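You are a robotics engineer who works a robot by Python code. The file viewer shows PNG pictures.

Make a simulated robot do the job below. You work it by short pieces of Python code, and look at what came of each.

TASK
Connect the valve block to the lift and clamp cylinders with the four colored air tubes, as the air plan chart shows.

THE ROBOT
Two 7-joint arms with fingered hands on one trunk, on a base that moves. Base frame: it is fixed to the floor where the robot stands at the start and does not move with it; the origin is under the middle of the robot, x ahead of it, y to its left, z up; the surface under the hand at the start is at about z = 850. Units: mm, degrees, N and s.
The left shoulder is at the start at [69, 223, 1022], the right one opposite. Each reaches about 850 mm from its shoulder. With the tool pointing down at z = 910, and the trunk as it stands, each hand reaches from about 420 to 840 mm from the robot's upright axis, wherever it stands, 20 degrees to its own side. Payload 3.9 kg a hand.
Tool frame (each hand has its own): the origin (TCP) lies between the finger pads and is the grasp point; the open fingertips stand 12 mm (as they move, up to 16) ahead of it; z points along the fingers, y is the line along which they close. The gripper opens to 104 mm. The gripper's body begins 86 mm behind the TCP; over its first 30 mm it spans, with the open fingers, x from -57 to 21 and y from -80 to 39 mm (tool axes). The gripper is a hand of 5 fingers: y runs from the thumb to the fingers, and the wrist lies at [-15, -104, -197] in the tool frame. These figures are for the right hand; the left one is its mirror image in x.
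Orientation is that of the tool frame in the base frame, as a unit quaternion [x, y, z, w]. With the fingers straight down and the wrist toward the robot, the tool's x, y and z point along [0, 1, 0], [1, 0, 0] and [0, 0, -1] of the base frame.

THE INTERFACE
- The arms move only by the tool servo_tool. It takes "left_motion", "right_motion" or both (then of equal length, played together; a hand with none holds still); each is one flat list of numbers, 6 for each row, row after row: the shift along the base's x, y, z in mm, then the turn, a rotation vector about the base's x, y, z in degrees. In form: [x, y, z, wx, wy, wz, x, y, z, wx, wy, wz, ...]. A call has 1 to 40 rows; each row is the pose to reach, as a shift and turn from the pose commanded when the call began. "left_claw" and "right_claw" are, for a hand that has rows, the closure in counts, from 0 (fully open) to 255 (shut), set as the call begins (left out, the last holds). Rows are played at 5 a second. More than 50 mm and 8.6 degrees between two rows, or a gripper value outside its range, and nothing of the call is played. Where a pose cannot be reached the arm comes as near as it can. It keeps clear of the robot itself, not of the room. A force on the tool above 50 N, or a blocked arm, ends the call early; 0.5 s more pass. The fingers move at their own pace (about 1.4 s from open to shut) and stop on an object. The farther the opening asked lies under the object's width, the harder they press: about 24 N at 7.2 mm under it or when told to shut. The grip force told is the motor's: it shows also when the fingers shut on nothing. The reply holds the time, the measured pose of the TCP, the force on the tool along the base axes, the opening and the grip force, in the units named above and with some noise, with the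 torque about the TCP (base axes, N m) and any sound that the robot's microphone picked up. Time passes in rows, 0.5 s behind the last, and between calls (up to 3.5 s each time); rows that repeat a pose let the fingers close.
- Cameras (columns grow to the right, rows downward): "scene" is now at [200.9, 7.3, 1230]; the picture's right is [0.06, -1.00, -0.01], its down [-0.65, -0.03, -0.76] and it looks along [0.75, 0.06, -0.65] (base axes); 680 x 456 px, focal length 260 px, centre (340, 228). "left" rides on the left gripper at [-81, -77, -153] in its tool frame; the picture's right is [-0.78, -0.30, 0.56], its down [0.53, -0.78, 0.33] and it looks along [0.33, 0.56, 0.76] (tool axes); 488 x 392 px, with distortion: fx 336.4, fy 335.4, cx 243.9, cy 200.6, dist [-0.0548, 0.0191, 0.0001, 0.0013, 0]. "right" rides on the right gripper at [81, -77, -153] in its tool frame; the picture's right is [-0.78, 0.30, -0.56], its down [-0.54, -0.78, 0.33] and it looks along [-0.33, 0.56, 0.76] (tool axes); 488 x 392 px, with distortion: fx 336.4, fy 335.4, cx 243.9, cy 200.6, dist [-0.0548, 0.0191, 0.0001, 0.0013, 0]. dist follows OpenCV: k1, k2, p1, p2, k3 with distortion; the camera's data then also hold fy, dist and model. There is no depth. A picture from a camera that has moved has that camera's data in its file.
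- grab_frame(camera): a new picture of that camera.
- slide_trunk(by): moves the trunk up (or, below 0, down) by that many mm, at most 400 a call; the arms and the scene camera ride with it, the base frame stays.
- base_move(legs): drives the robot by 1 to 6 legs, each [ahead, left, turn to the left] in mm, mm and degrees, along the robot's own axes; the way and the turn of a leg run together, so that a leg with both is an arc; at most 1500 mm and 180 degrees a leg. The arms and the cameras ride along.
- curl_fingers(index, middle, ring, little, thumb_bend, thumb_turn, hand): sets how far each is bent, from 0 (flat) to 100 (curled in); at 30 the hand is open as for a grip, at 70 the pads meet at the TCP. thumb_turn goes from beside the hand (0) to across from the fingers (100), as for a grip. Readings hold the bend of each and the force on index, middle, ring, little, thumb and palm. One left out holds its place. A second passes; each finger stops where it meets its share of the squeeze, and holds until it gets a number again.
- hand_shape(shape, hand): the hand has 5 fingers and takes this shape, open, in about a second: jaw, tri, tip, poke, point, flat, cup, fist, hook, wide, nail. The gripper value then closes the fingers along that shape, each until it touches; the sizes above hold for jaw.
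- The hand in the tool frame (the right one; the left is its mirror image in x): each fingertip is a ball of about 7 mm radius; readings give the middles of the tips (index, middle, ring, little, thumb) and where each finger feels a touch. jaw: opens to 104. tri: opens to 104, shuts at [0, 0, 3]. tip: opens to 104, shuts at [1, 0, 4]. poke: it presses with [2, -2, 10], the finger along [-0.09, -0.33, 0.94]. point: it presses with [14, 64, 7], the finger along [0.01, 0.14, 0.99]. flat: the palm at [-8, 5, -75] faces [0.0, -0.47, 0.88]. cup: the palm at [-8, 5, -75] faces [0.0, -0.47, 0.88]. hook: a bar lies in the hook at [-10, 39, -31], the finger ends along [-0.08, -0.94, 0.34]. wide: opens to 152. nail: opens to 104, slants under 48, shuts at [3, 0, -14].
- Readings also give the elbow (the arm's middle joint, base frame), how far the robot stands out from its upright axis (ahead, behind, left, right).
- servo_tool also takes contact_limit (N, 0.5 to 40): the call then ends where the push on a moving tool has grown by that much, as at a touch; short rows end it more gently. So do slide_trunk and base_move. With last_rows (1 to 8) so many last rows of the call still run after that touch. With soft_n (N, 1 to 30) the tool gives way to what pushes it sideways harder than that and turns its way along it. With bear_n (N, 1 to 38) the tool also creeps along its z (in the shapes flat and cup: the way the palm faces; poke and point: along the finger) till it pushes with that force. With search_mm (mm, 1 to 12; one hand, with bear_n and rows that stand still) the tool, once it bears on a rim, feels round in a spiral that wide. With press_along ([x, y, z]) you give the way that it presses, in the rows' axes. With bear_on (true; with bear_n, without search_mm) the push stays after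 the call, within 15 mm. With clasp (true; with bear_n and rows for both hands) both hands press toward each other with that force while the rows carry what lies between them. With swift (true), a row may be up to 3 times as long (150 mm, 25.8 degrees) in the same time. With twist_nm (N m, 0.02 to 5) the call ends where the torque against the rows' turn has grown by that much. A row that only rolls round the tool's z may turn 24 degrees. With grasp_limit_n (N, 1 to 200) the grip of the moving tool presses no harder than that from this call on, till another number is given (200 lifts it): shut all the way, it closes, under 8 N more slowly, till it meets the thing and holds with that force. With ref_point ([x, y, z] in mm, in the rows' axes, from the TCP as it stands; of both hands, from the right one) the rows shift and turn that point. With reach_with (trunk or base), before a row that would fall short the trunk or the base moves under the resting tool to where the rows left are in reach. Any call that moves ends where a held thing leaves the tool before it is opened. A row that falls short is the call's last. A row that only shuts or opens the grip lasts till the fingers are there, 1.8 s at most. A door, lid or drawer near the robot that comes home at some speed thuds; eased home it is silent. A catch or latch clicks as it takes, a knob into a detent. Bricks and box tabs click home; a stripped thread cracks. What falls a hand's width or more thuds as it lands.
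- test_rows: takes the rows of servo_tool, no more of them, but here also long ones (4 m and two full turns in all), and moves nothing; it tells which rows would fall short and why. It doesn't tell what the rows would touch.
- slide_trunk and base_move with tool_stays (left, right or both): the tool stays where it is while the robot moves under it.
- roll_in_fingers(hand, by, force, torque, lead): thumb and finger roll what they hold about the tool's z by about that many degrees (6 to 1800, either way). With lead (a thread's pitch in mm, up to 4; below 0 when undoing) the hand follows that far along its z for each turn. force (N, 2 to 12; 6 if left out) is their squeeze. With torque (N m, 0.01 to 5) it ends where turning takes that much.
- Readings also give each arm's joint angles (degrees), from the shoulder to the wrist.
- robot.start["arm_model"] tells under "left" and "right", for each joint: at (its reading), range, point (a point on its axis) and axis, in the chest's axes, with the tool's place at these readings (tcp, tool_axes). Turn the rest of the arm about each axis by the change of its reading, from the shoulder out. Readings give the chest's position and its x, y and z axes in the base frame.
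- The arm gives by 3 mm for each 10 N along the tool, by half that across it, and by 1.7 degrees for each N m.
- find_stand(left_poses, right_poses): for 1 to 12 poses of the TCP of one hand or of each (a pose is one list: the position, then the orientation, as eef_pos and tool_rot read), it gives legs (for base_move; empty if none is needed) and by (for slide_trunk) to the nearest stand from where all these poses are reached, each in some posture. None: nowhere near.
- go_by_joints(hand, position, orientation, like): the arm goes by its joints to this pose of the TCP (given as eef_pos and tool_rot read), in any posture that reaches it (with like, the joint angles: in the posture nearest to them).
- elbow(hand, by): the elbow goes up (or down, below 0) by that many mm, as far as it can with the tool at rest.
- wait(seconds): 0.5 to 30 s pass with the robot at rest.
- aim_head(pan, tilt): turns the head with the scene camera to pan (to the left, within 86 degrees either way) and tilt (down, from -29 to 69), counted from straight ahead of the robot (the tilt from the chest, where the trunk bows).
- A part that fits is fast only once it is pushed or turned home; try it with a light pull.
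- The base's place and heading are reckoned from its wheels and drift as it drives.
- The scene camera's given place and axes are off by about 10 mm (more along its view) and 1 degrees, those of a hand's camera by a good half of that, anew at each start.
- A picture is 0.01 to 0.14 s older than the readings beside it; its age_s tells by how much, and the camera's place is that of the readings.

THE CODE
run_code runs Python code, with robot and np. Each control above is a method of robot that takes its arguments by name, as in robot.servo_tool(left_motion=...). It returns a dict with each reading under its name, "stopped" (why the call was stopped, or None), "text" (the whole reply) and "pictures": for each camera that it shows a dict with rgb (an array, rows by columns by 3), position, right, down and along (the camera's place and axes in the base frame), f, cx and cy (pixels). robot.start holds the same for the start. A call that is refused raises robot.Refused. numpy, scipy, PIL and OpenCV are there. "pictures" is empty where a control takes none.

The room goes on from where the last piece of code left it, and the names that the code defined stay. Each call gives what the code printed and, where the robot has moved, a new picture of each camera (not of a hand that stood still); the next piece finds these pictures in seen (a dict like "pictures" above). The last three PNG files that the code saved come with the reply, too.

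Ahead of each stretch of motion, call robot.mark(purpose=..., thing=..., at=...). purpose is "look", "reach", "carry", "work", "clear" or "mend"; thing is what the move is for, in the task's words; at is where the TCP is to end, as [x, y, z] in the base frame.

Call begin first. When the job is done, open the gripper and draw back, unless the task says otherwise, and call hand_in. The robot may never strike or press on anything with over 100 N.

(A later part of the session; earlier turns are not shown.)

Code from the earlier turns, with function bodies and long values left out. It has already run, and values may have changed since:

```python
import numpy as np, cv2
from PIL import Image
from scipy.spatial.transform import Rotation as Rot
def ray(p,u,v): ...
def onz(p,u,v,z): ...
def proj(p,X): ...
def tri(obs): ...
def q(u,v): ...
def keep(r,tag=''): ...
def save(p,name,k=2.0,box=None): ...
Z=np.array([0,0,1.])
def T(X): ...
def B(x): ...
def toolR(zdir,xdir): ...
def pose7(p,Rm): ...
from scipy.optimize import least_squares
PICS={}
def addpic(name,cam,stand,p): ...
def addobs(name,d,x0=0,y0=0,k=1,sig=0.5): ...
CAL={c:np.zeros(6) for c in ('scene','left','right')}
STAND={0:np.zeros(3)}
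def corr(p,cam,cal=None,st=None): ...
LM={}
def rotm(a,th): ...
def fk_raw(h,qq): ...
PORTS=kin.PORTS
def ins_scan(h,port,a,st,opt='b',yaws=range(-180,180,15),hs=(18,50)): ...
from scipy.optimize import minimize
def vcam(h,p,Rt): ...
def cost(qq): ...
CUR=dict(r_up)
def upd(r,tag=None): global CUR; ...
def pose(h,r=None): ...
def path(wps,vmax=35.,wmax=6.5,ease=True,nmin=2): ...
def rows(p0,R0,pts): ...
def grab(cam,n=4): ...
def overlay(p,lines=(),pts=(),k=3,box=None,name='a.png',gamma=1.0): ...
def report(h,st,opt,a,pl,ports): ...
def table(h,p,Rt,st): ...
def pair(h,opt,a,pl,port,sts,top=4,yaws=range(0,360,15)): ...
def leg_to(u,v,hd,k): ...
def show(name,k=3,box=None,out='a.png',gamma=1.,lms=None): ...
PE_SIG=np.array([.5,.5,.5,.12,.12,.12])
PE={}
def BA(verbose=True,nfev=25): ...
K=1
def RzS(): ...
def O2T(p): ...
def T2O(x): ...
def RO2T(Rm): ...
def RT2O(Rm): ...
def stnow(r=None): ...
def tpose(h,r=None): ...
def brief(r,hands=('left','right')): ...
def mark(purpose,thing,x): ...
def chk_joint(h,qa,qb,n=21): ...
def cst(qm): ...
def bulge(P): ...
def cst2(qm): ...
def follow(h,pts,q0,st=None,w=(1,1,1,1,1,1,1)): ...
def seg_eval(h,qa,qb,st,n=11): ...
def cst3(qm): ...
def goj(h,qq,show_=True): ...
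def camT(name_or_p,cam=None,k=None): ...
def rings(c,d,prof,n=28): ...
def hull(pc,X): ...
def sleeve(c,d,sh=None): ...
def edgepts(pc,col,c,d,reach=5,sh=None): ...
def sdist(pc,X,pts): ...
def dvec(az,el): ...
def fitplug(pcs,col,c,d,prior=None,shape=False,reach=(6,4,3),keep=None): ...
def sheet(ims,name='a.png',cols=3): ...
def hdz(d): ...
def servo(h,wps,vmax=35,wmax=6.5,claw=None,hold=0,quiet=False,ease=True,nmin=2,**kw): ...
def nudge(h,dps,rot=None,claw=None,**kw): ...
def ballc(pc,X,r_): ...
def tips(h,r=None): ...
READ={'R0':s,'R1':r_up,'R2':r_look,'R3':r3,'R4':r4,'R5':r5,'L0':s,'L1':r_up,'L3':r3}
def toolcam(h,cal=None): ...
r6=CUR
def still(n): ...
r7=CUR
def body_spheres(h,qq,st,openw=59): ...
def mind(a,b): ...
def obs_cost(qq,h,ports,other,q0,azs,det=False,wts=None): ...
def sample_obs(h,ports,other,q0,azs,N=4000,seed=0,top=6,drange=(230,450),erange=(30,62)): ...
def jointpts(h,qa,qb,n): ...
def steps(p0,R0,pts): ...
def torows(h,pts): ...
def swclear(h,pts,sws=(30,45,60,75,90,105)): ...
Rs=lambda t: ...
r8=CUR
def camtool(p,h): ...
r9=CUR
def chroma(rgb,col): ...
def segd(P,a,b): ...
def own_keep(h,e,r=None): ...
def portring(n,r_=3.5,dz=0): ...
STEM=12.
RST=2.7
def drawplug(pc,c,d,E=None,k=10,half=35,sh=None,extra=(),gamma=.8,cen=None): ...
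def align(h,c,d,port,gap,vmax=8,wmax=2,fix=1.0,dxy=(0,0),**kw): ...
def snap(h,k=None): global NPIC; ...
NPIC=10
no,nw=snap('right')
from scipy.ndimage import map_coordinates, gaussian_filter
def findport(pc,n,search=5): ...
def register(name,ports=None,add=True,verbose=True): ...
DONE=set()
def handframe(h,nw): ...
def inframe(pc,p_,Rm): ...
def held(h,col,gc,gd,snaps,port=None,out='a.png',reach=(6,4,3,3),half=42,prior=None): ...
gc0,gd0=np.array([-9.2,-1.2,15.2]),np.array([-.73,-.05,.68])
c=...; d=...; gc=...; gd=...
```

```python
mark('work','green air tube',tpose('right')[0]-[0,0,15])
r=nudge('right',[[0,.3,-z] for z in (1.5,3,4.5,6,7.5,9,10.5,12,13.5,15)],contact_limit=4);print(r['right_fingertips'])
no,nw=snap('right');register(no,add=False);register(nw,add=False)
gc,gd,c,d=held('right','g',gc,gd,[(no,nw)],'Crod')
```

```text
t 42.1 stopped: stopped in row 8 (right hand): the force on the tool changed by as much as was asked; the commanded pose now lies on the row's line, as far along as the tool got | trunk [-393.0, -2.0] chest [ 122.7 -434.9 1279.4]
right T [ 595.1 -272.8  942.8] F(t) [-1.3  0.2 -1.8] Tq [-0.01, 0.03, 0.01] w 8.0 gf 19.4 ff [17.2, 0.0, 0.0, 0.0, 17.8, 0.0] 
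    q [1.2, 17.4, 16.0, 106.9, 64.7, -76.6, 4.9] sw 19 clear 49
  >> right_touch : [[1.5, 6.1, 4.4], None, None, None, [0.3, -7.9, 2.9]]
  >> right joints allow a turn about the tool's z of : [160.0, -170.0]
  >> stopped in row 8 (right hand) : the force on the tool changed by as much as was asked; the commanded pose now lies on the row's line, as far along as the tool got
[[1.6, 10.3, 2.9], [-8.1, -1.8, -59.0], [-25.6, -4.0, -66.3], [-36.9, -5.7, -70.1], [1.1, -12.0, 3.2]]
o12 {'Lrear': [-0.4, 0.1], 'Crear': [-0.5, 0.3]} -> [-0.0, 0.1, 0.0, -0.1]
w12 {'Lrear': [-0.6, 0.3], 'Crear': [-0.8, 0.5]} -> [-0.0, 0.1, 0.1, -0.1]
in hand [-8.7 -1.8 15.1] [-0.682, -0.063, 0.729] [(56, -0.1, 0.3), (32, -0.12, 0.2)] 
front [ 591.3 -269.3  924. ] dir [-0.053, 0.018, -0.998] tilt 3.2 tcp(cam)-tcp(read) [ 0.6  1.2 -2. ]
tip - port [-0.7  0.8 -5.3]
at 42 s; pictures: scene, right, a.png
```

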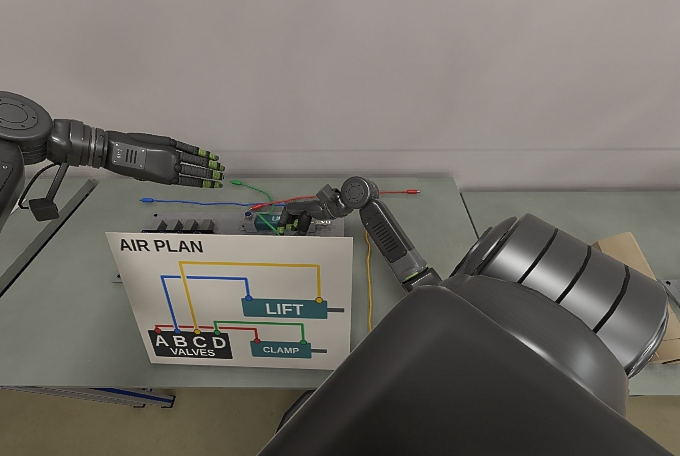

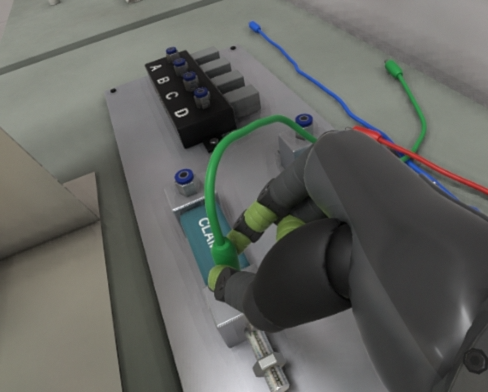

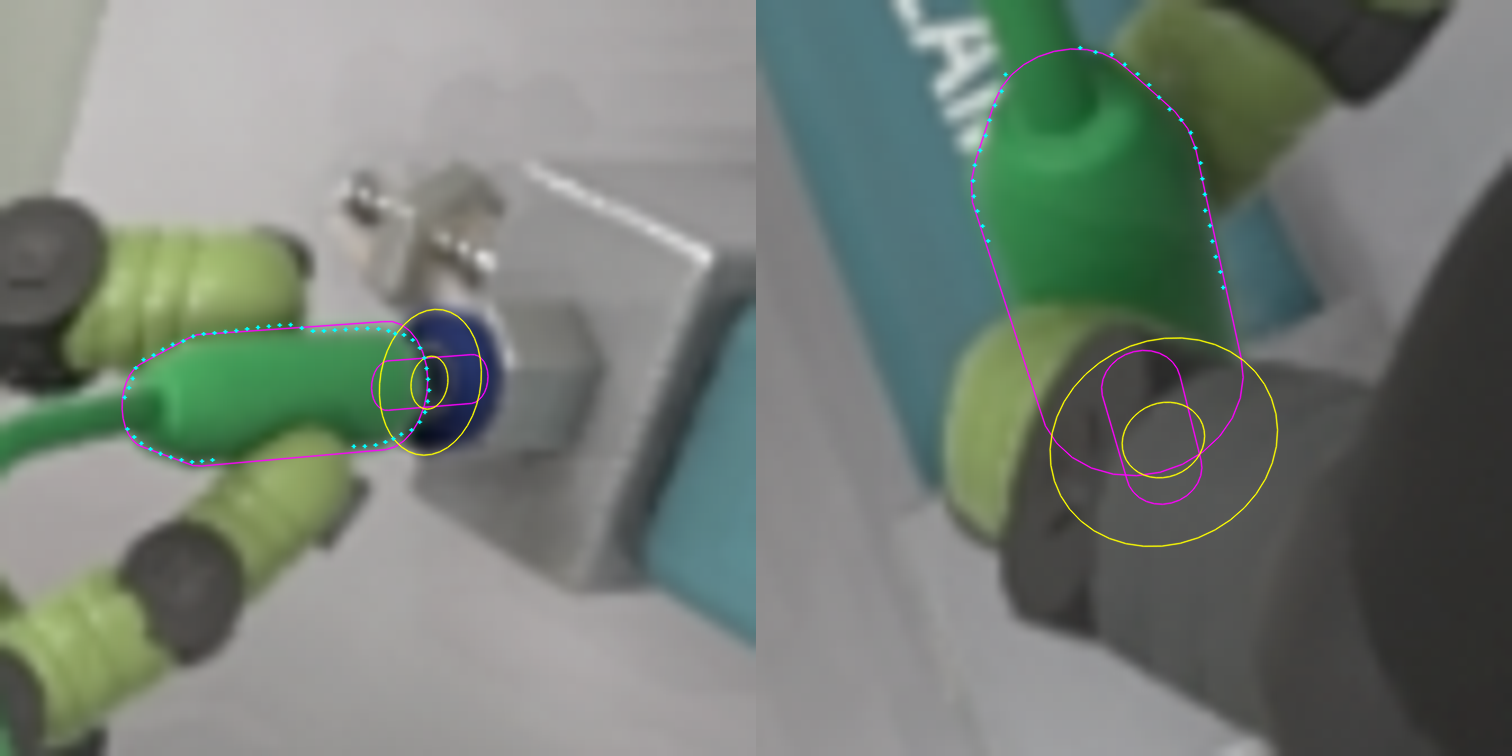

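```python
r=nudge('right',[[0,0,-z] for z in (1.5,3,4.5,6,7.5,9,10.5,10.5,10.5)],contact_limit=16);print(r['right_fingertips'])
no,nw=snap('right');register(no,add=False);register(nw,add=False)
gc,gd,c,d=held('right','g',gc,gd,[(no,nw)],'Crod')
```

```text
t 44.1 stopped: None | trunk [-393.0, -2.0] chest [ 122.3 -436.4 1278.8]
right T [ 595.7 -272.4  938.5] F(t) [-0.7 -0.6  9.9] Tq [0.02, 0.04, 0.02] w 7.9 gf 24.1 ff [22.6, 0.0, 0.0, 0.0, 24.3, 0.0] 
    q [1.1, 17.3, 16.0, 106.0, 65.2, -75.8, 3.8] sw 19 clear 51
  >> left_mean force : [0.88, -0.01, 0.23]
  >> right_mean force : [-0.2, -0.51, 8.8]
  >> right_touch : [[1.0, 5.8, 3.4], None, None, None, [1.8, -8.2, 2.6]]
  >> right joints allow a turn about the tool's z of : [160.0, -170.0]
[[1.6, 10.3, 2.9], [-8.1, -1.8, -59.0], [-25.6, -4.0, -66.3], [-36.9, -5.7, -70.1], [2.5, -12.3, 2.3]]
o13 {'Lrear': [-0.4, -0.1], 'Crear': [-0.5, 0.1]} -> [-0.0, 0.1, 0.0, -0.1]
w13 {'Lrear': [1.3, 0.1], 'Crear': [0.9, 0.4]} -> [-0.3, 0.1, 0.1, -0.1]
in hand [-7.9 -1.6 14.9] [-0.687, -0.104, 0.719] [(56, -0.16, 0.22), (34, -0.13, 0.17)] 
front [ 591.7 -269.2  921.9] dir [-0.071, -0.012, -0.997] tilt 4.1 tcp(cam)-tcp(read) [ 0.5  0.4 -0.6]
tip - port [-0.5  0.6 -7.3]
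at 44 s; pictures: scene, right, a.png
```

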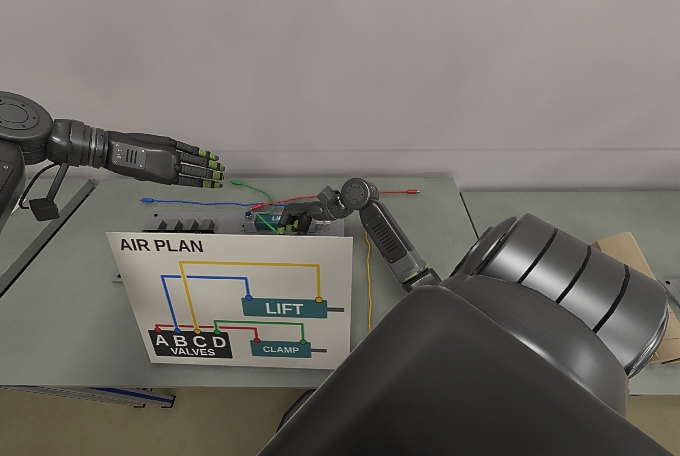

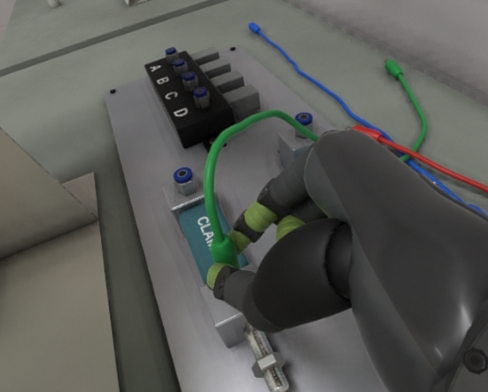

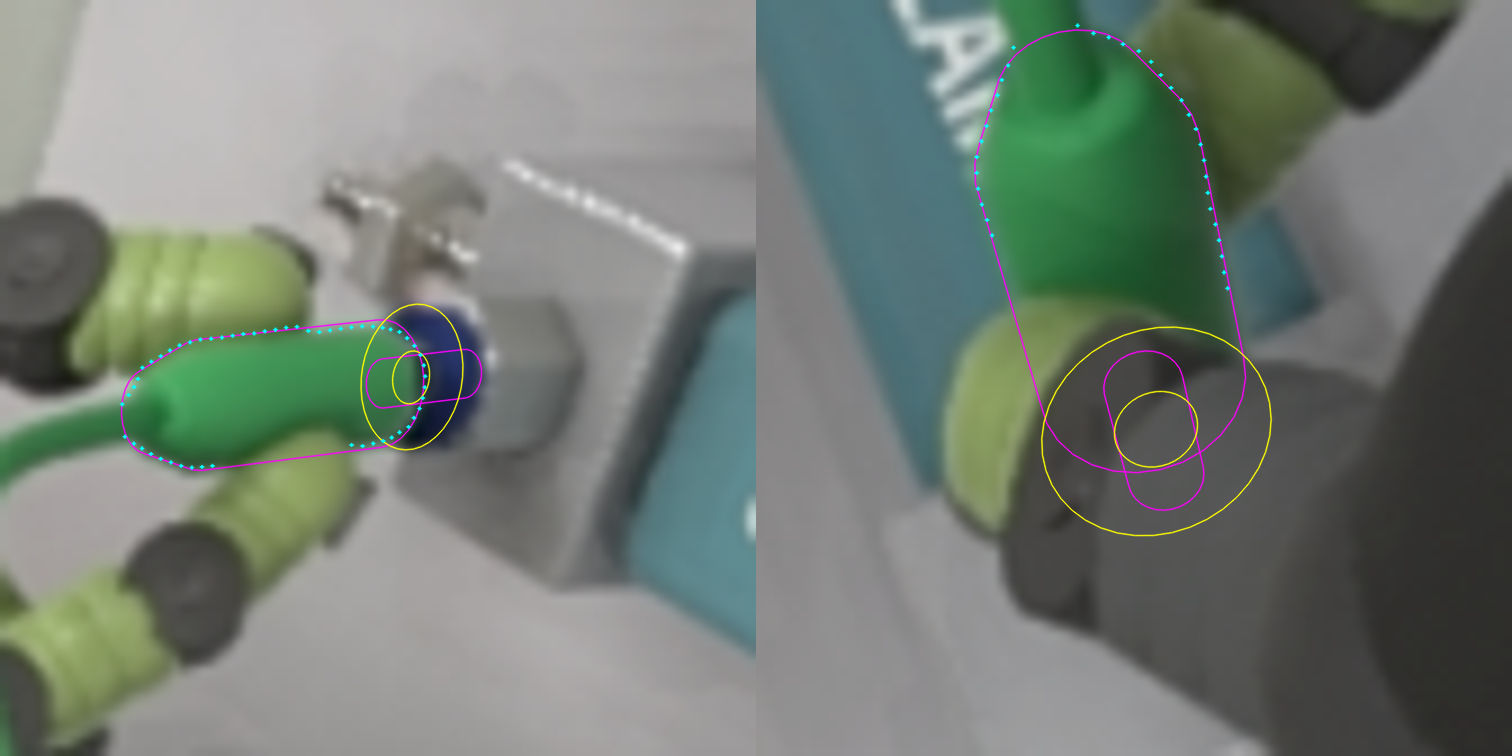

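```python
r=nudge('right',[[0,0,-z] for z in (1.5,3,4.5,6,7.5,9,9,9)],contact_limit=13);print(r['right_fingertips'])
no,nw=snap('right');register(no,add=False);register(nw,add=False)
gc,gd,c,d=held('right','g',gc,gd,[(no,nw)],'Crod')
```

```text
t 45.9 stopped: None | trunk [-393.0, -2.0] chest [ 122.  -436.6 1278.8]
right T [ 596.4 -272.3  935.4] F(t) [-1.4 -3.6 17.2] Tq [0.02, 0.06, 0.05] w 8.5 gf 23.9 ff [22.0, 0.0, 0.1, 0.0, 27.6, 0.0] 
    q [1.2, 17.2, 16.0, 105.0, 65.6, -75.2, 2.7] sw 19 clear 51
  >> left_mean force : [-0.06, 0.07, -0.37]
  >> right_mean force : [-0.78, -3.52, 17.62]
  >> right_touch : [[1.4, 5.4, 3.7], None, None, None, [4.3, -8.6, 3.2]]
  >> right joints allow a turn about the tool's z of : [160.0, -170.0]
[[2.4, 8.7, 4.2], [-8.1, -1.8, -59.0], [-25.6, -4.0, -66.3], [-36.9, -5.7, -70.1], [4.6, -13.1, 1.5]]
o14 {'Lrear': [-1.0, 1.1], 'Crear': [-1.4, 2.0]} -> [-0.1, 0.2, 0.1, -0.3]
w14 {'Lrear': [1.3, -0.5], 'Crear': [0.6, -0.3]} -> [-0.4, 0.1, 0.2, -0.0]
in hand [-6.  -2.6 13.4] [-0.71, -0.13, 0.692] [(53, -0.14, 0.15), (35, -0.22, 0.24)] 
front [ 591.9 -269.1  920.4] dir [-0.059, -0.046, -0.997] tilt 4.3 tcp(cam)-tcp(read) [ 0.9  0.9 -1.3]
tip - port [-0.2  0.2 -8.9]
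at 46 s; pictures: scene, right, a.png
```

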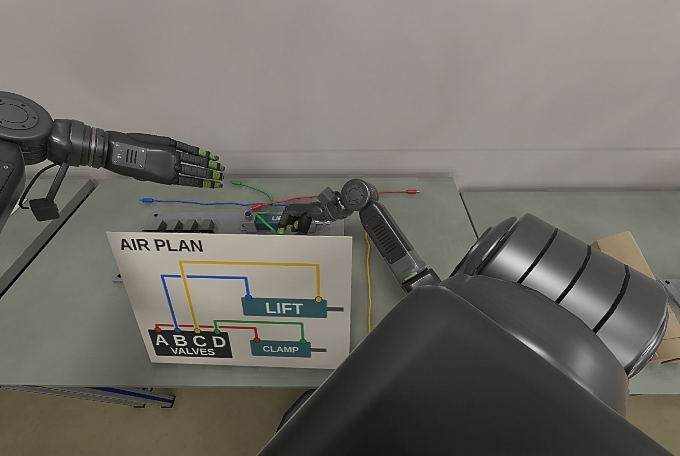

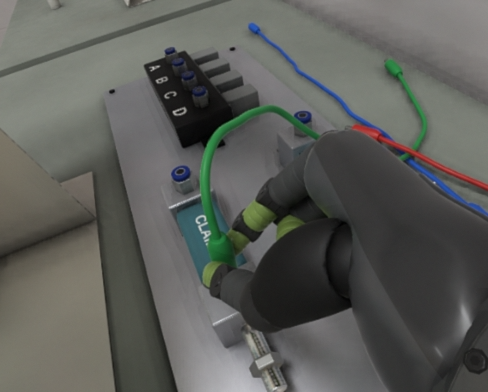

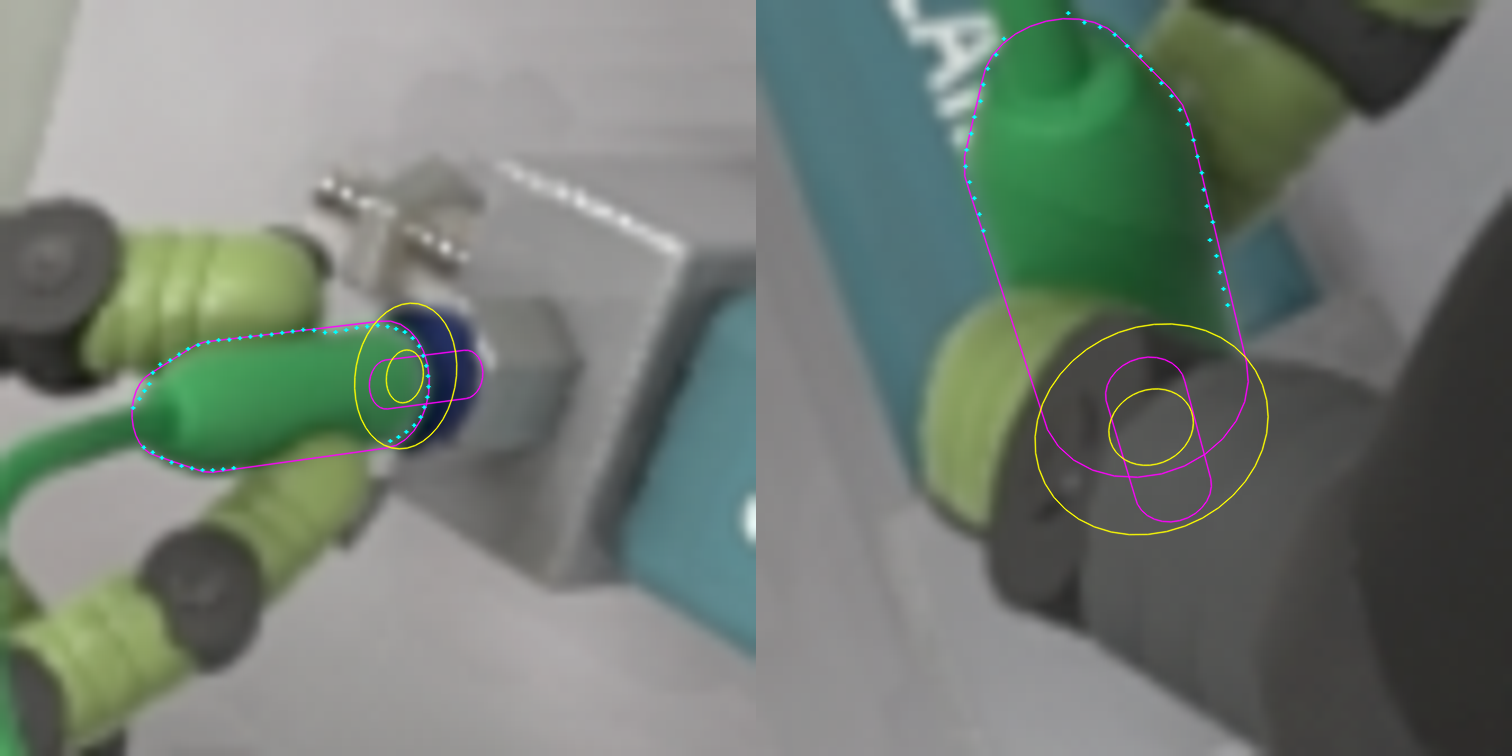

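```python
r=nudge('right',[[-.6,-1,-1],[-1.2,-2,-2.2],[-1.5,-2.6,-3.5],[-1.7,-3,-5],[-1.8,-3.3,-6.5],[-1.9,-3.5,-8],[-1.9,-3.5,-8],[-1.9,-3.5,-8]],contact_limit=11);print(r['right_fingertips'])
no,nw=snap('right');register(no,add=False);register(nw,add=False)
gc,gd,c,d=held('right','g',gc,gd,[(no,nw)],'Crod')
```

```text
t 47.8 stopped: None | trunk [-393.0, -2.0] chest [ 121.3 -436.1 1278.8]
right T [ 595.7 -274.2  929.1] F(t) [ 2.3  0.2 20.9] Tq [0.09, 0.08, 0.02] w 8.5 gf 23.6 ff [25.8, 0.1, 0.0, 0.1, 24.9, 0.0] 
    q [0.2, 16.9, 16.3, 104.6, 66.1, -74.2, 1.3] sw 20 clear 52
  >> left_mean force : [-0.25, -0.42, 0.15]
  >> right_mean force : [1.88, 1.12, 20.07]
  >> right_touch : [[2.7, 5.8, 3.6], None, None, None, [6.1, -7.0, 1.6]]
  >> right joints allow a turn about the tool's z of : [160.0, -170.0]
  >> heard : snap
[[2.4, 8.7, 4.2], [-8.1, -1.8, -59.0], [-25.6, -4.0, -66.3], [-36.9, -5.7, -70.1], [5.7, -11.3, 1.9]]
o15 {'Lrear': [-2.1, -0.4], 'Crear': [-2.5, 0.2]} -> [0.0, 0.1, 0.1, -0.1]
w15 {'Lrear': [0.7, 0.1], 'Crear': [-0.4, 0.8]} -> [-0.5, 0.2, 0.4, -0.4]
in hand [-4.8 -1.9 11.5] [-0.738, -0.112, 0.665] [(39, -0.1, 0.29), (32, -0.14, 0.19)] 
front [ 591.5 -271.1  916.2] dir [-0.013, -0.052, -0.999] tilt 3.1 tcp(cam)-tcp(read) [ 0.4  0.7 -1.4]
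tip - port [  0.   -1.8 -13.1]
at 48 s; pictures: scene, right, a.png
```

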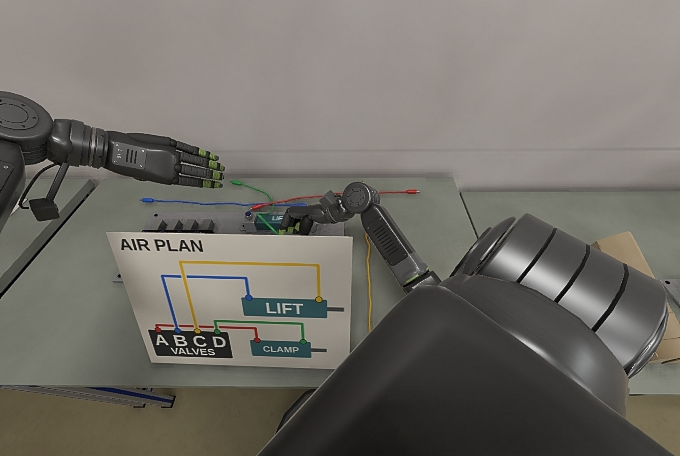

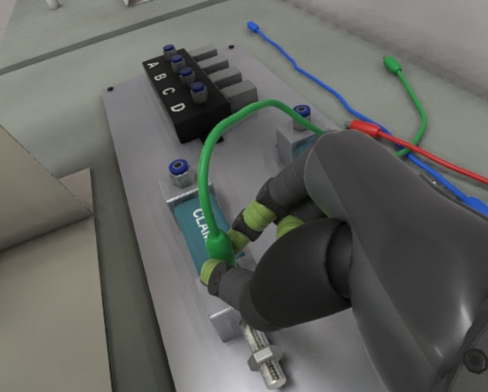

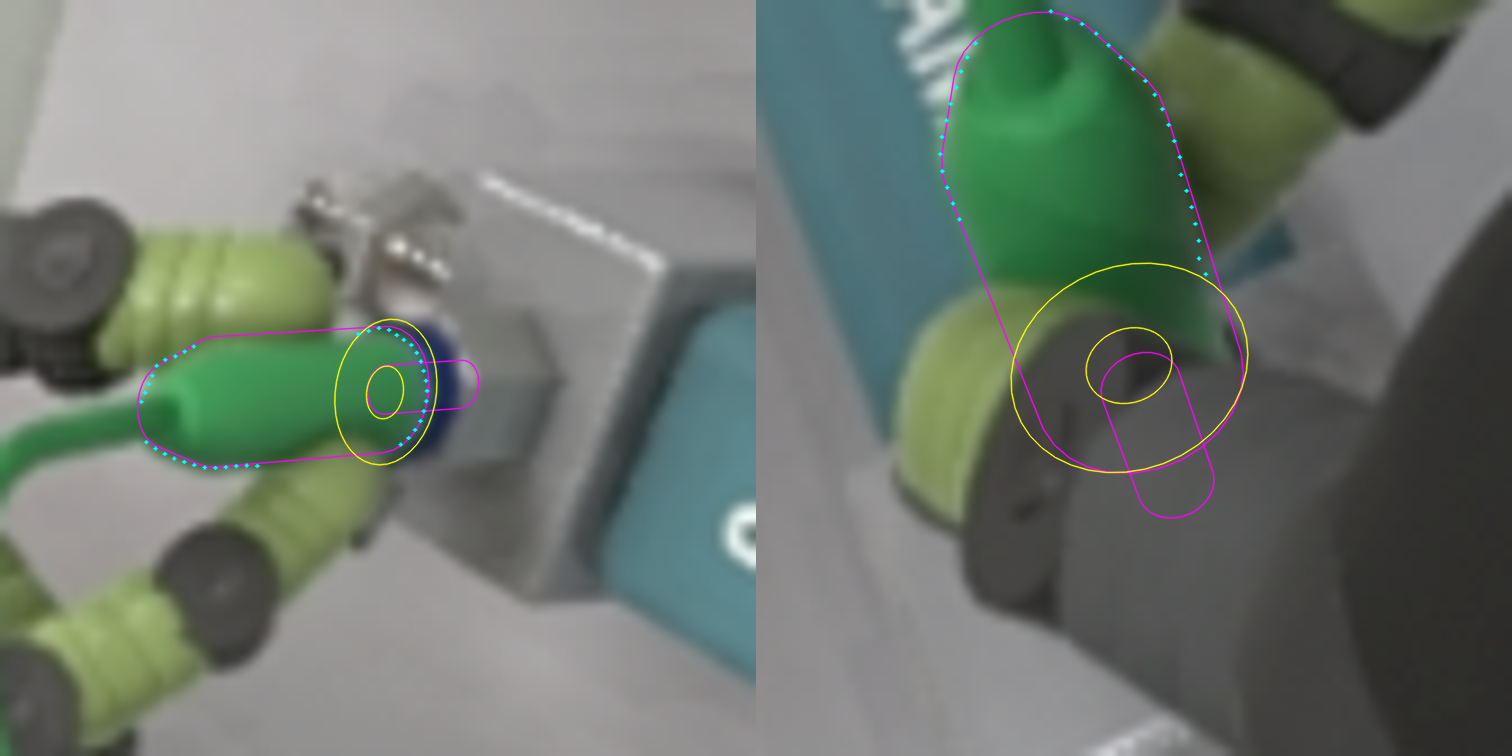

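```python
r=nudge('right',[[.4,.7,5],[.8,1.4,10],[1.1,2,15],[1.3,2.4,19],[1.4,2.6,22],[1.4,2.6,24],[1.4,2.6,24],[1.4,2.6,24]]);print(r['right_fingertips'])
no,nw=snap('right');register(no,add=False);register(nw,add=False)
gc,gd,c,d=held('right','g',gc,gd,[(no,nw)],'Crod')
```

```text
t 50.6 stopped: None | trunk [-393.0, -2.0] chest [ 124.  -434.5 1278.6]
right T [ 593.7 -272.4  940.6] F(t) [1.7 0.8 2.4] Tq [0.06, -0.04, 0.0] w 9.0 gf 16.7 ff [12.1, 0.0, 0.1, 0.0, 10.1, 0.0] 
    q [0.8, 17.6, 15.8, 106.9, 65.0, -75.9, 4.6] sw 20 clear 50
  >> left_mean force : [-0.15, -0.02, 0.08]
  >> right_mean force : [0.23, 0.09, 0.18]
  >> right_touch : [[2.1, 5.8, 3.9], None, None, None, [4.1, -8.4, 3.0]]
  >> right joints allow a turn about the tool's z of : [160.0, -170.0]
  >> heard : pop
[[1.4, 9.8, 4.0], [-8.1, -1.8, -59.0], [-25.6, -4.0, -66.3], [-36.9, -5.7, -70.1], [4.8, -13.2, 3.1]]
o16 {'Lrear': [-1.3, 0.1], 'Crear': [-1.7, 0.8]} -> [-0.0, 0.1, 0.1, -0.2]
w16 {'Lrear': [-1.0, -0.1], 'Crear': [-1.1, -0.2]} -> [0.0, -0.1, 0.1, 0.1]
in hand [-6.3 -1.  13.1] [-0.74, -0.075, 0.669] [(43, -0.35, 0.36), (38, -0.02, 0.16)] 
front [ 590.6 -268.3  925.3] dir [0.005, -0.043, -0.999] tilt 2.5 tcp(cam)-tcp(read) [ 1.   1.1 -1.6]
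tip - port [-0.7  1.1 -4. ]
at 51 s; pictures: scene, right, a.png
```

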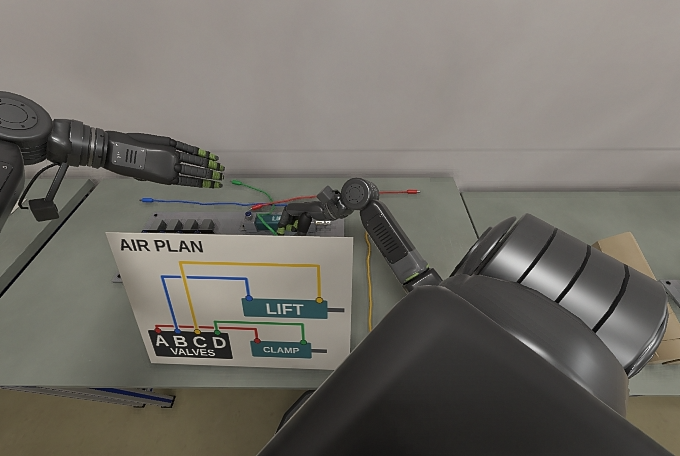

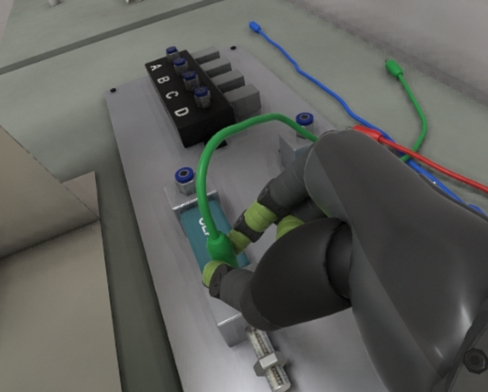

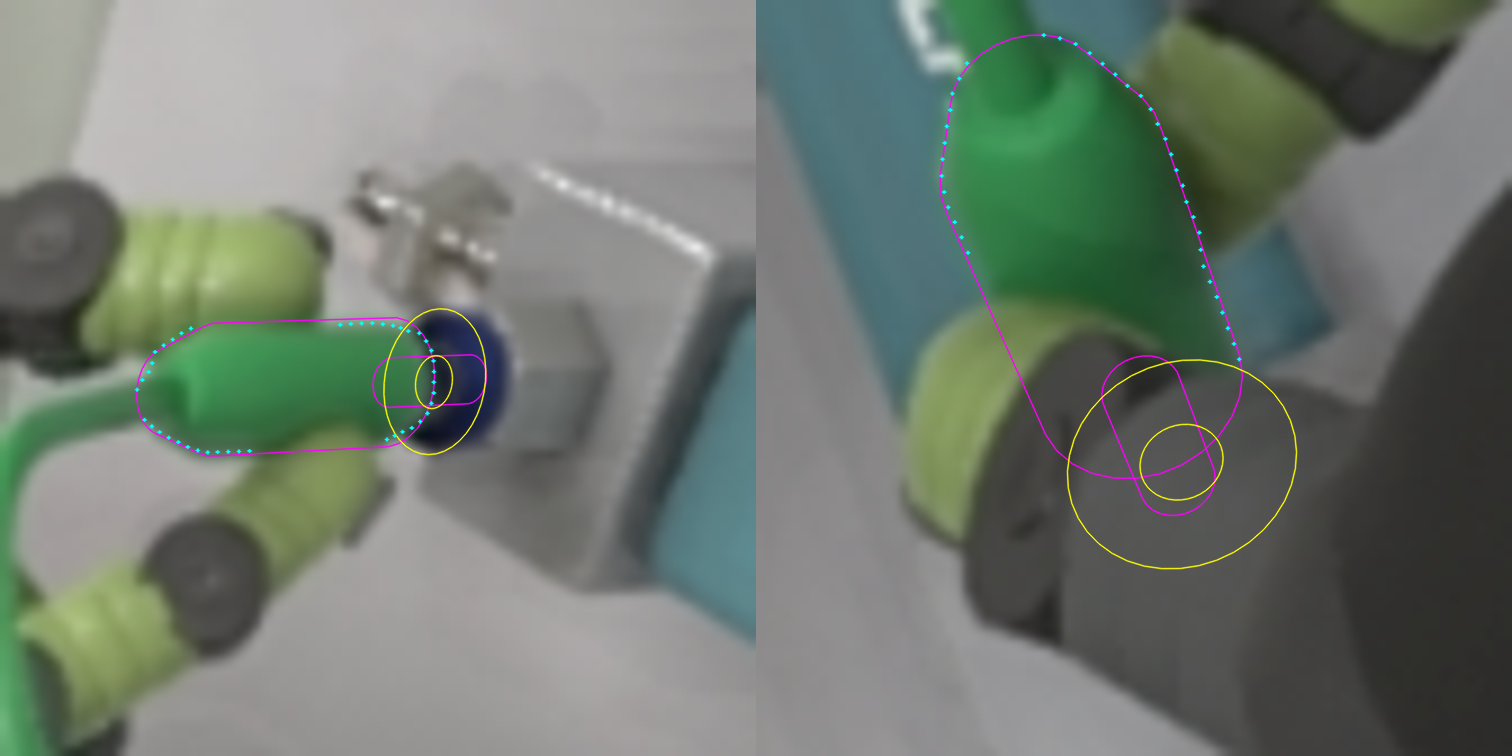

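```python
mark('mend','green air tube',tpose('right')[0]+[0,0,9])
r=nudge('right',[[0,0,4],[0,0,8],[0,0,9]]);print(r['right_fingertips'])
no,nw=snap('right');register(no,add=False);register(nw,add=False)
gc,gd,c,d=held('right','g',gc,gd,[(no,nw)],'Crod')
```

```text
t 52.9 stopped: None | trunk [-393.0, -2.0] chest [ 124.  -434.5 1278.6]
right T [ 594.2 -274.3  947.6] F(t) [ 0.3 -0.9  0.2] Tq [-0.04, 0.02, 0.02] w 8.9 gf 11.1 ff [10.4, 0.0, 0.0, 0.0, 10.4, 0.0] 
    q [1.2, 18.0, 15.8, 107.8, 65.0, -76.6, 5.9] sw 20 clear 51
  >> right_touch : [[2.3, 5.9, 4.3], None, None, None, [4.7, -7.0, 3.1]]
  >> right joints allow a turn about the tool's z of : [160.0, -170.0]
[[1.4, 9.8, 4.0], [-8.1, -1.8, -59.0], [-25.6, -4.0, -66.3], [-36.9, -5.7, -70.1], [5.3, -12.1, 1.5]]
o17 {'Lrear': [-1.3, 0.3], 'Crear': [-1.6, 1.0]} -> [-0.0, 0.2, 0.1, -0.2]
w17 {'Lrear': [-0.5, 0.0], 'Crear': [-1.1, 0.2]} -> [-0.2, 0.0, 0.3, -0.1]
in hand [-7.  -2.9 12.4] [-0.752, -0.172, 0.636] [(41, -0.3, 0.33), (32, -0.19, 0.22)] 
front [ 589.9 -271.2  932.4] dir [-0.036, -0.137, -0.99] tilt 8.2 tcp(cam)-tcp(read) [ 0.2  2.1 -1.4]
tip - port [-1.9 -3.   3.2]
at 53 s; pictures: scene, right, a.png
```

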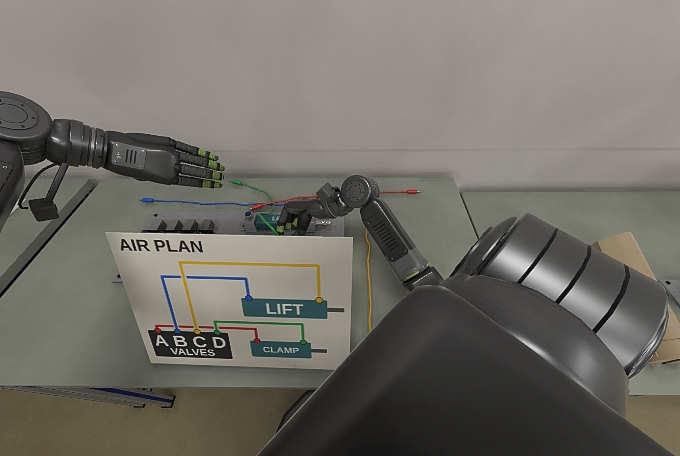

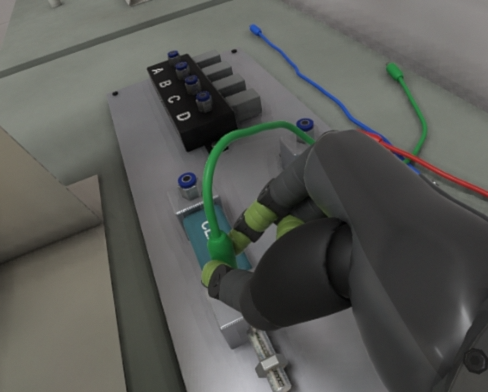

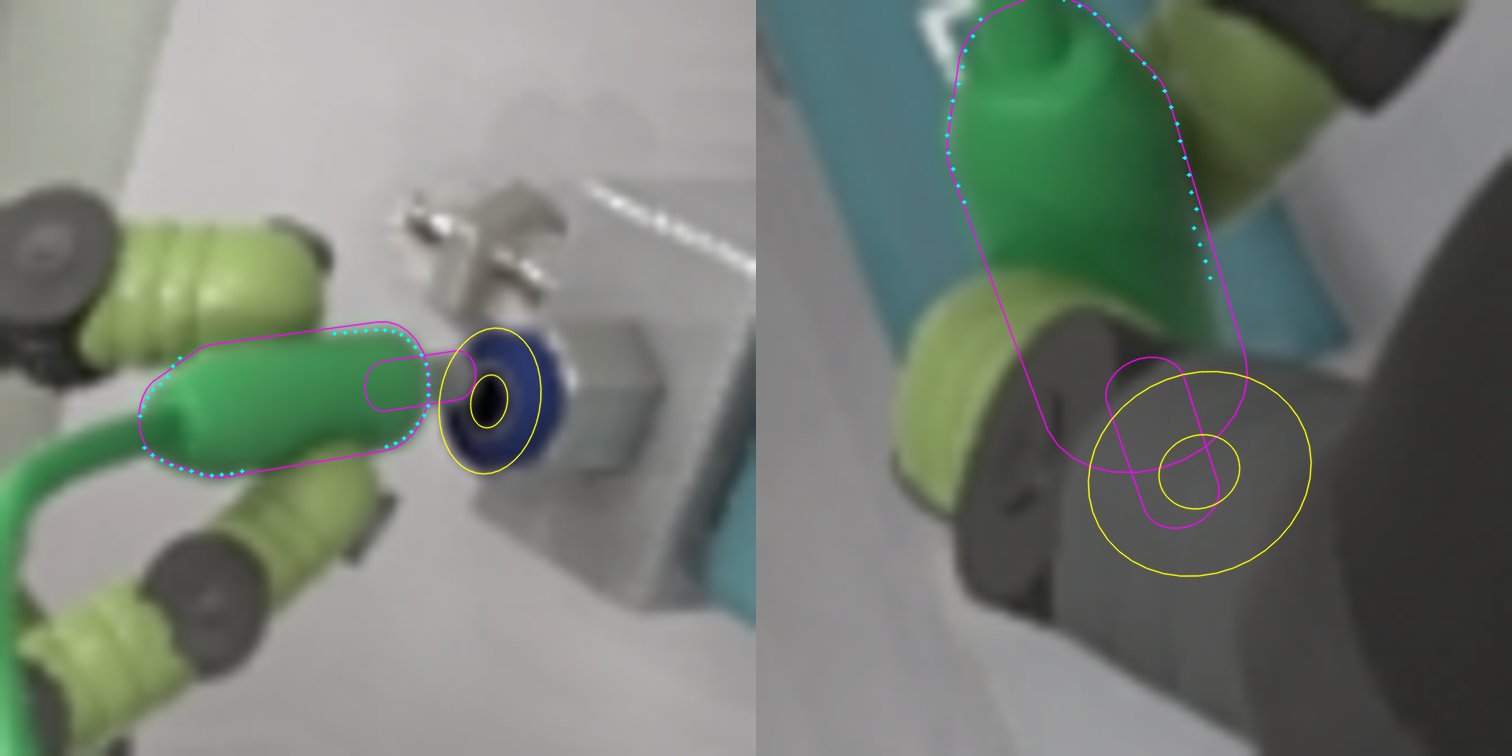

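```python
c,d=align('right',c,d,'Crod',3,fix=.8,dxy=(.2,-.5))
no,nw=snap('right');register(no,add=False);register(nw,add=False)
gc,gd,c,d=held('right','g',gc,gd,[(no,nw)],'Crod')
gc,gd,c,d=held('right','g',gc,gd,[('o17','w17'),(no,nw)],'Crod')
```

```text
t 54.2 stopped: None | trunk [-393.0, -2.0] chest [ 124.  -434.6 1278.6]
right T [ 595.6 -274.6  948.2] F(t) [ 1.1 -0.4  0.2] Tq [0.0, 0.01, 0.01] w 8.9 gf 10.6 ff [10.4, 0.0, 0.0, 0.1, 10.5, 0.1] 
    q [-0.9, 16.0, 18.5, 106.7, 70.3, -73.1, -1.3] sw 19 clear 55
  >> right_touch : [[2.0, 7.1, 3.9], None, None, None, [4.4, -6.9, 3.5]]
  >> right joints allow a turn about the tool's z of : [160.0, -170.0]
o18 {'Lrear': [-1.3, 0.2], 'Crear': [-1.7, 1.0]} -> [-0.0, 0.2, 0.1, -0.2]
w18 {'Crear': [0.1, 0.5]} -> [-0.0, -0.0]
in hand [-7.1 -2.3 13.6] [-0.742, -0.172, 0.648] [(55, -0.11, 0.14), (32, -0.12, 0.16)] 
front [ 591.1 -270.5  934.2] dir [-0.018, -0.018, -1.0] tilt 1.5 tcp(cam)-tcp(read) [-0.1  0.6  0.4]
tip - port [-0.5 -0.8  4.9]
in hand [-7.  -2.4 13.1] [-0.744, -0.167, 0.647] [(41, -0.54, 0.56), (32, -0.15, 0.18), (54, -0.09, 0.19), (32, -0.15, 0.18)] 
front [ 591.2 -270.8  934.5] dir [-0.013, -0.016, -1.0] tilt 1.2 tcp(cam)-tcp(read) [-0.1  0.6  0.4]
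tip - port [-0.3 -1.1  5.2]
at 54 s; pictures: scene, right, a.png
```

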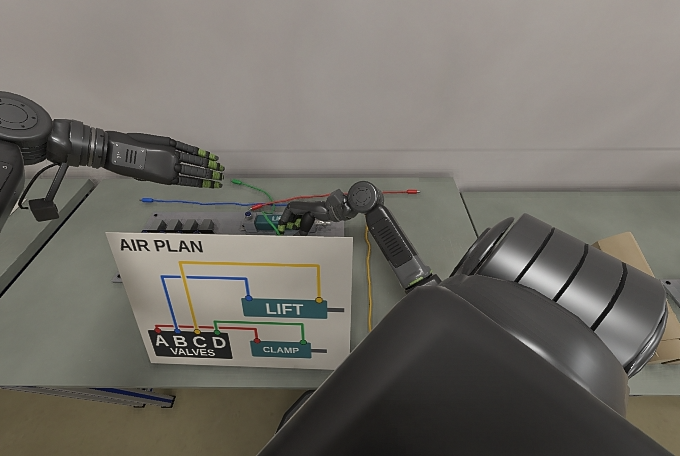

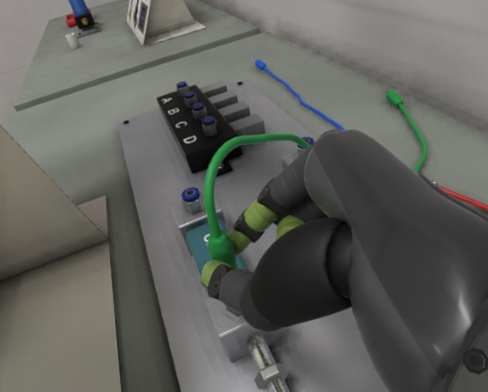

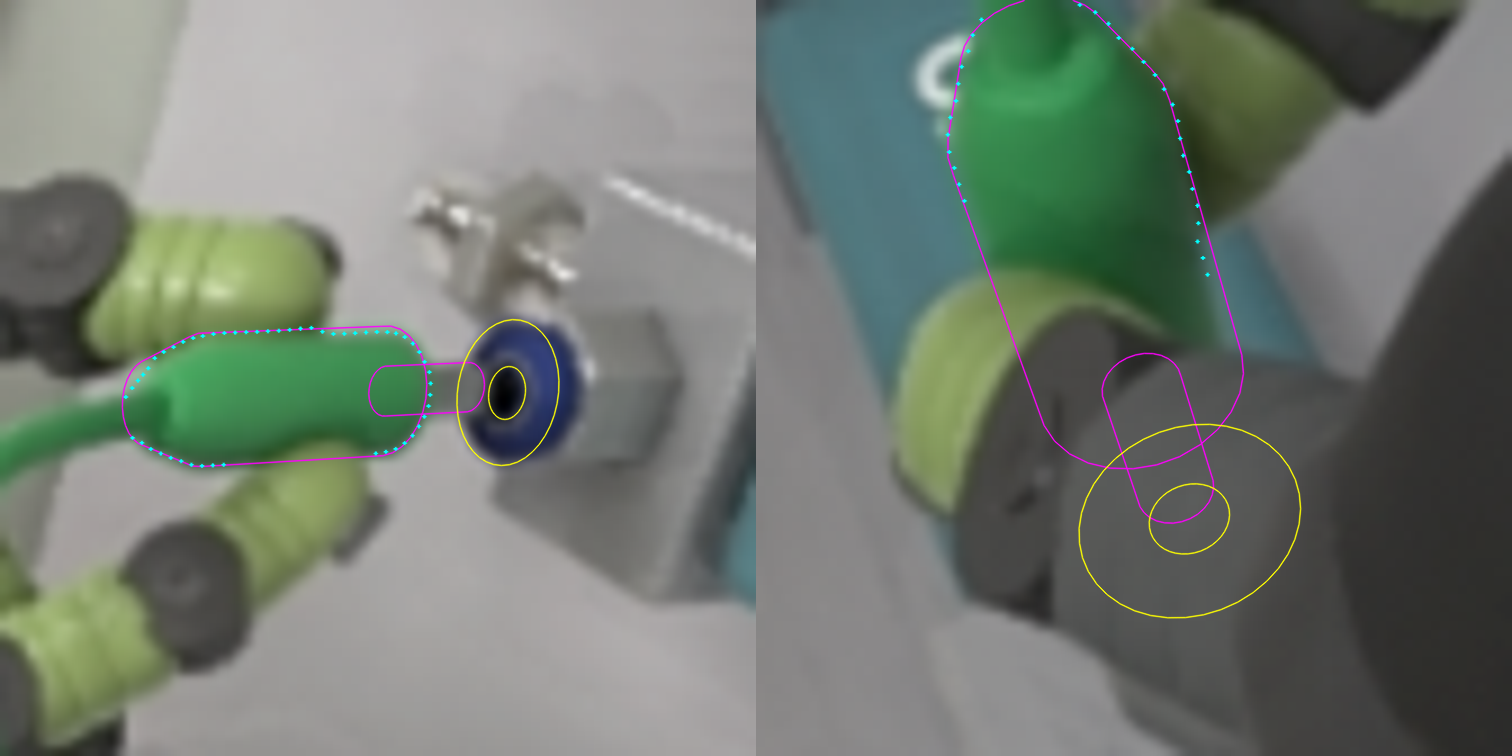

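```python
def look(h,col,port,gc,gd,out='a.png'):
    no,nw=snap(h);register(no,add=False,verbose=False);register(nw,add=False,verbose=False);print(no,nw)
    return held(h,col,gc,gd,[(no,nw)],port,out=out)
r=nudge('right',[[.4,.7,-z] for z in (2,4,5.5,7,8.5,10,11.5,13,14.5,16)],contact_limit=4)
gc,gd,c,d=look('right','g','Crod',gc,gd,'a.png')
depth=PORTS['Crod'][2]-(c+STEM*d)[2];print('depth',depth)
if depth>3:
    zs=np.array([3,6,9,12,14.5,17,19,21,23,25,26.5,26.5,26.5])
    r=nudge('right',[[-.7*z/26,-2.5*z/26,-z] for z in zs],contact_limit=28);print(r['right_fingertips'])
    gc,gd,c,d=look('right','g','Crod',gc,gd,'b.png')
```

```text
t 56.5 stopped: stopped in row 9 (right hand): the force on the tool changed by as much as was asked; the commanded pose now lies on the row's line, as far along as the tool got | trunk [-393.0, -2.0] chest [ 124.4 -434.4 1278.5]
right T [ 595.3 -273.2  939.8] F(t) [ 0.4  0.  -1.4] Tq [0.0, 0.01, -0.01] w 8.3 gf 23.1 ff [21.0, 0.1, 0.1, 0.0, 20.1, 0.1] 
    q [-1.2, 15.7, 18.2, 105.2, 70.4, -72.2, -3.0] sw 19 clear 54
  >> right_touch : [[2.2, 5.9, 4.8], None, None, None, [4.6, -6.7, 2.6]]
  >> right joints allow a turn about the tool's z of : [160.0, -170.0]
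  >> stopped in row 9 (right hand) : the force on the tool changed by as much as was asked; the commanded pose now lies on the row's line, as far along as the tool got
o19 w19
in hand [-5.7 -2.5 12.7] [-0.734, -0.175, 0.657] [(42, -0.19, 0.28), (34, -0.03, 0.15)] 
front [ 591.1 -268.3  924.7] dir [-0.031, -0.018, -0.999] tilt 2.1 tcp(cam)-tcp(read) [ 0.7  1.6 -2.2]
tip - port [-0.6  1.4 -4.5]
depth 4.53391306547735
t 59.3 stopped: None | trunk [-393.0, -2.0] chest [ 122.2 -437.2 1279. ]
right T [ 598.  -276.6  925.3] F(t) [ 3.6 -5.4 21.4] Tq [0.17, 0.06, 0.04] w 7.8 gf 24.2 ff [22.1, 0.0, 0.0, 0.0, 26.5, 0.0] 
    q [-1.7, 15.3, 18.6, 102.2, 72.4, -70.6, -7.2] sw 19 clear 57
  >> left_mean force : [-0.19, 0.01, -0.41]
  >> right_mean force : [4.33, -4.04, 20.55]
  >> right_touch : [[2.8, 5.9, 5.0], None, None, None, [12.6, -3.9, 1.1]]
  >> right joints allow a turn about the tool's z of : [170.0, -160.0]
[[2.0, 8.8, 4.2], [-8.1, -1.8, -59.0], [-24.9, -3.6, -66.1], [-37.1, -5.9, -71.2], [13.9, -8.5, 1.2]]
o20 w20
in hand [ 3.2  0.9 10.6] [-0.721, -0.261, 0.642] [(41, -0.15, 0.27), (36, -0.24, 0.24)] 
front [ 591.9 -269.3  920.2] dir [-0.079, -0.059, -0.995] tilt 5.7 tcp(cam)-tcp(read) [ 0.5 -0.5 -0.8]
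tip - port [-0.4 -0.1 -9. ]
at 59 s; pictures: scene, right, a.png, b.png
```

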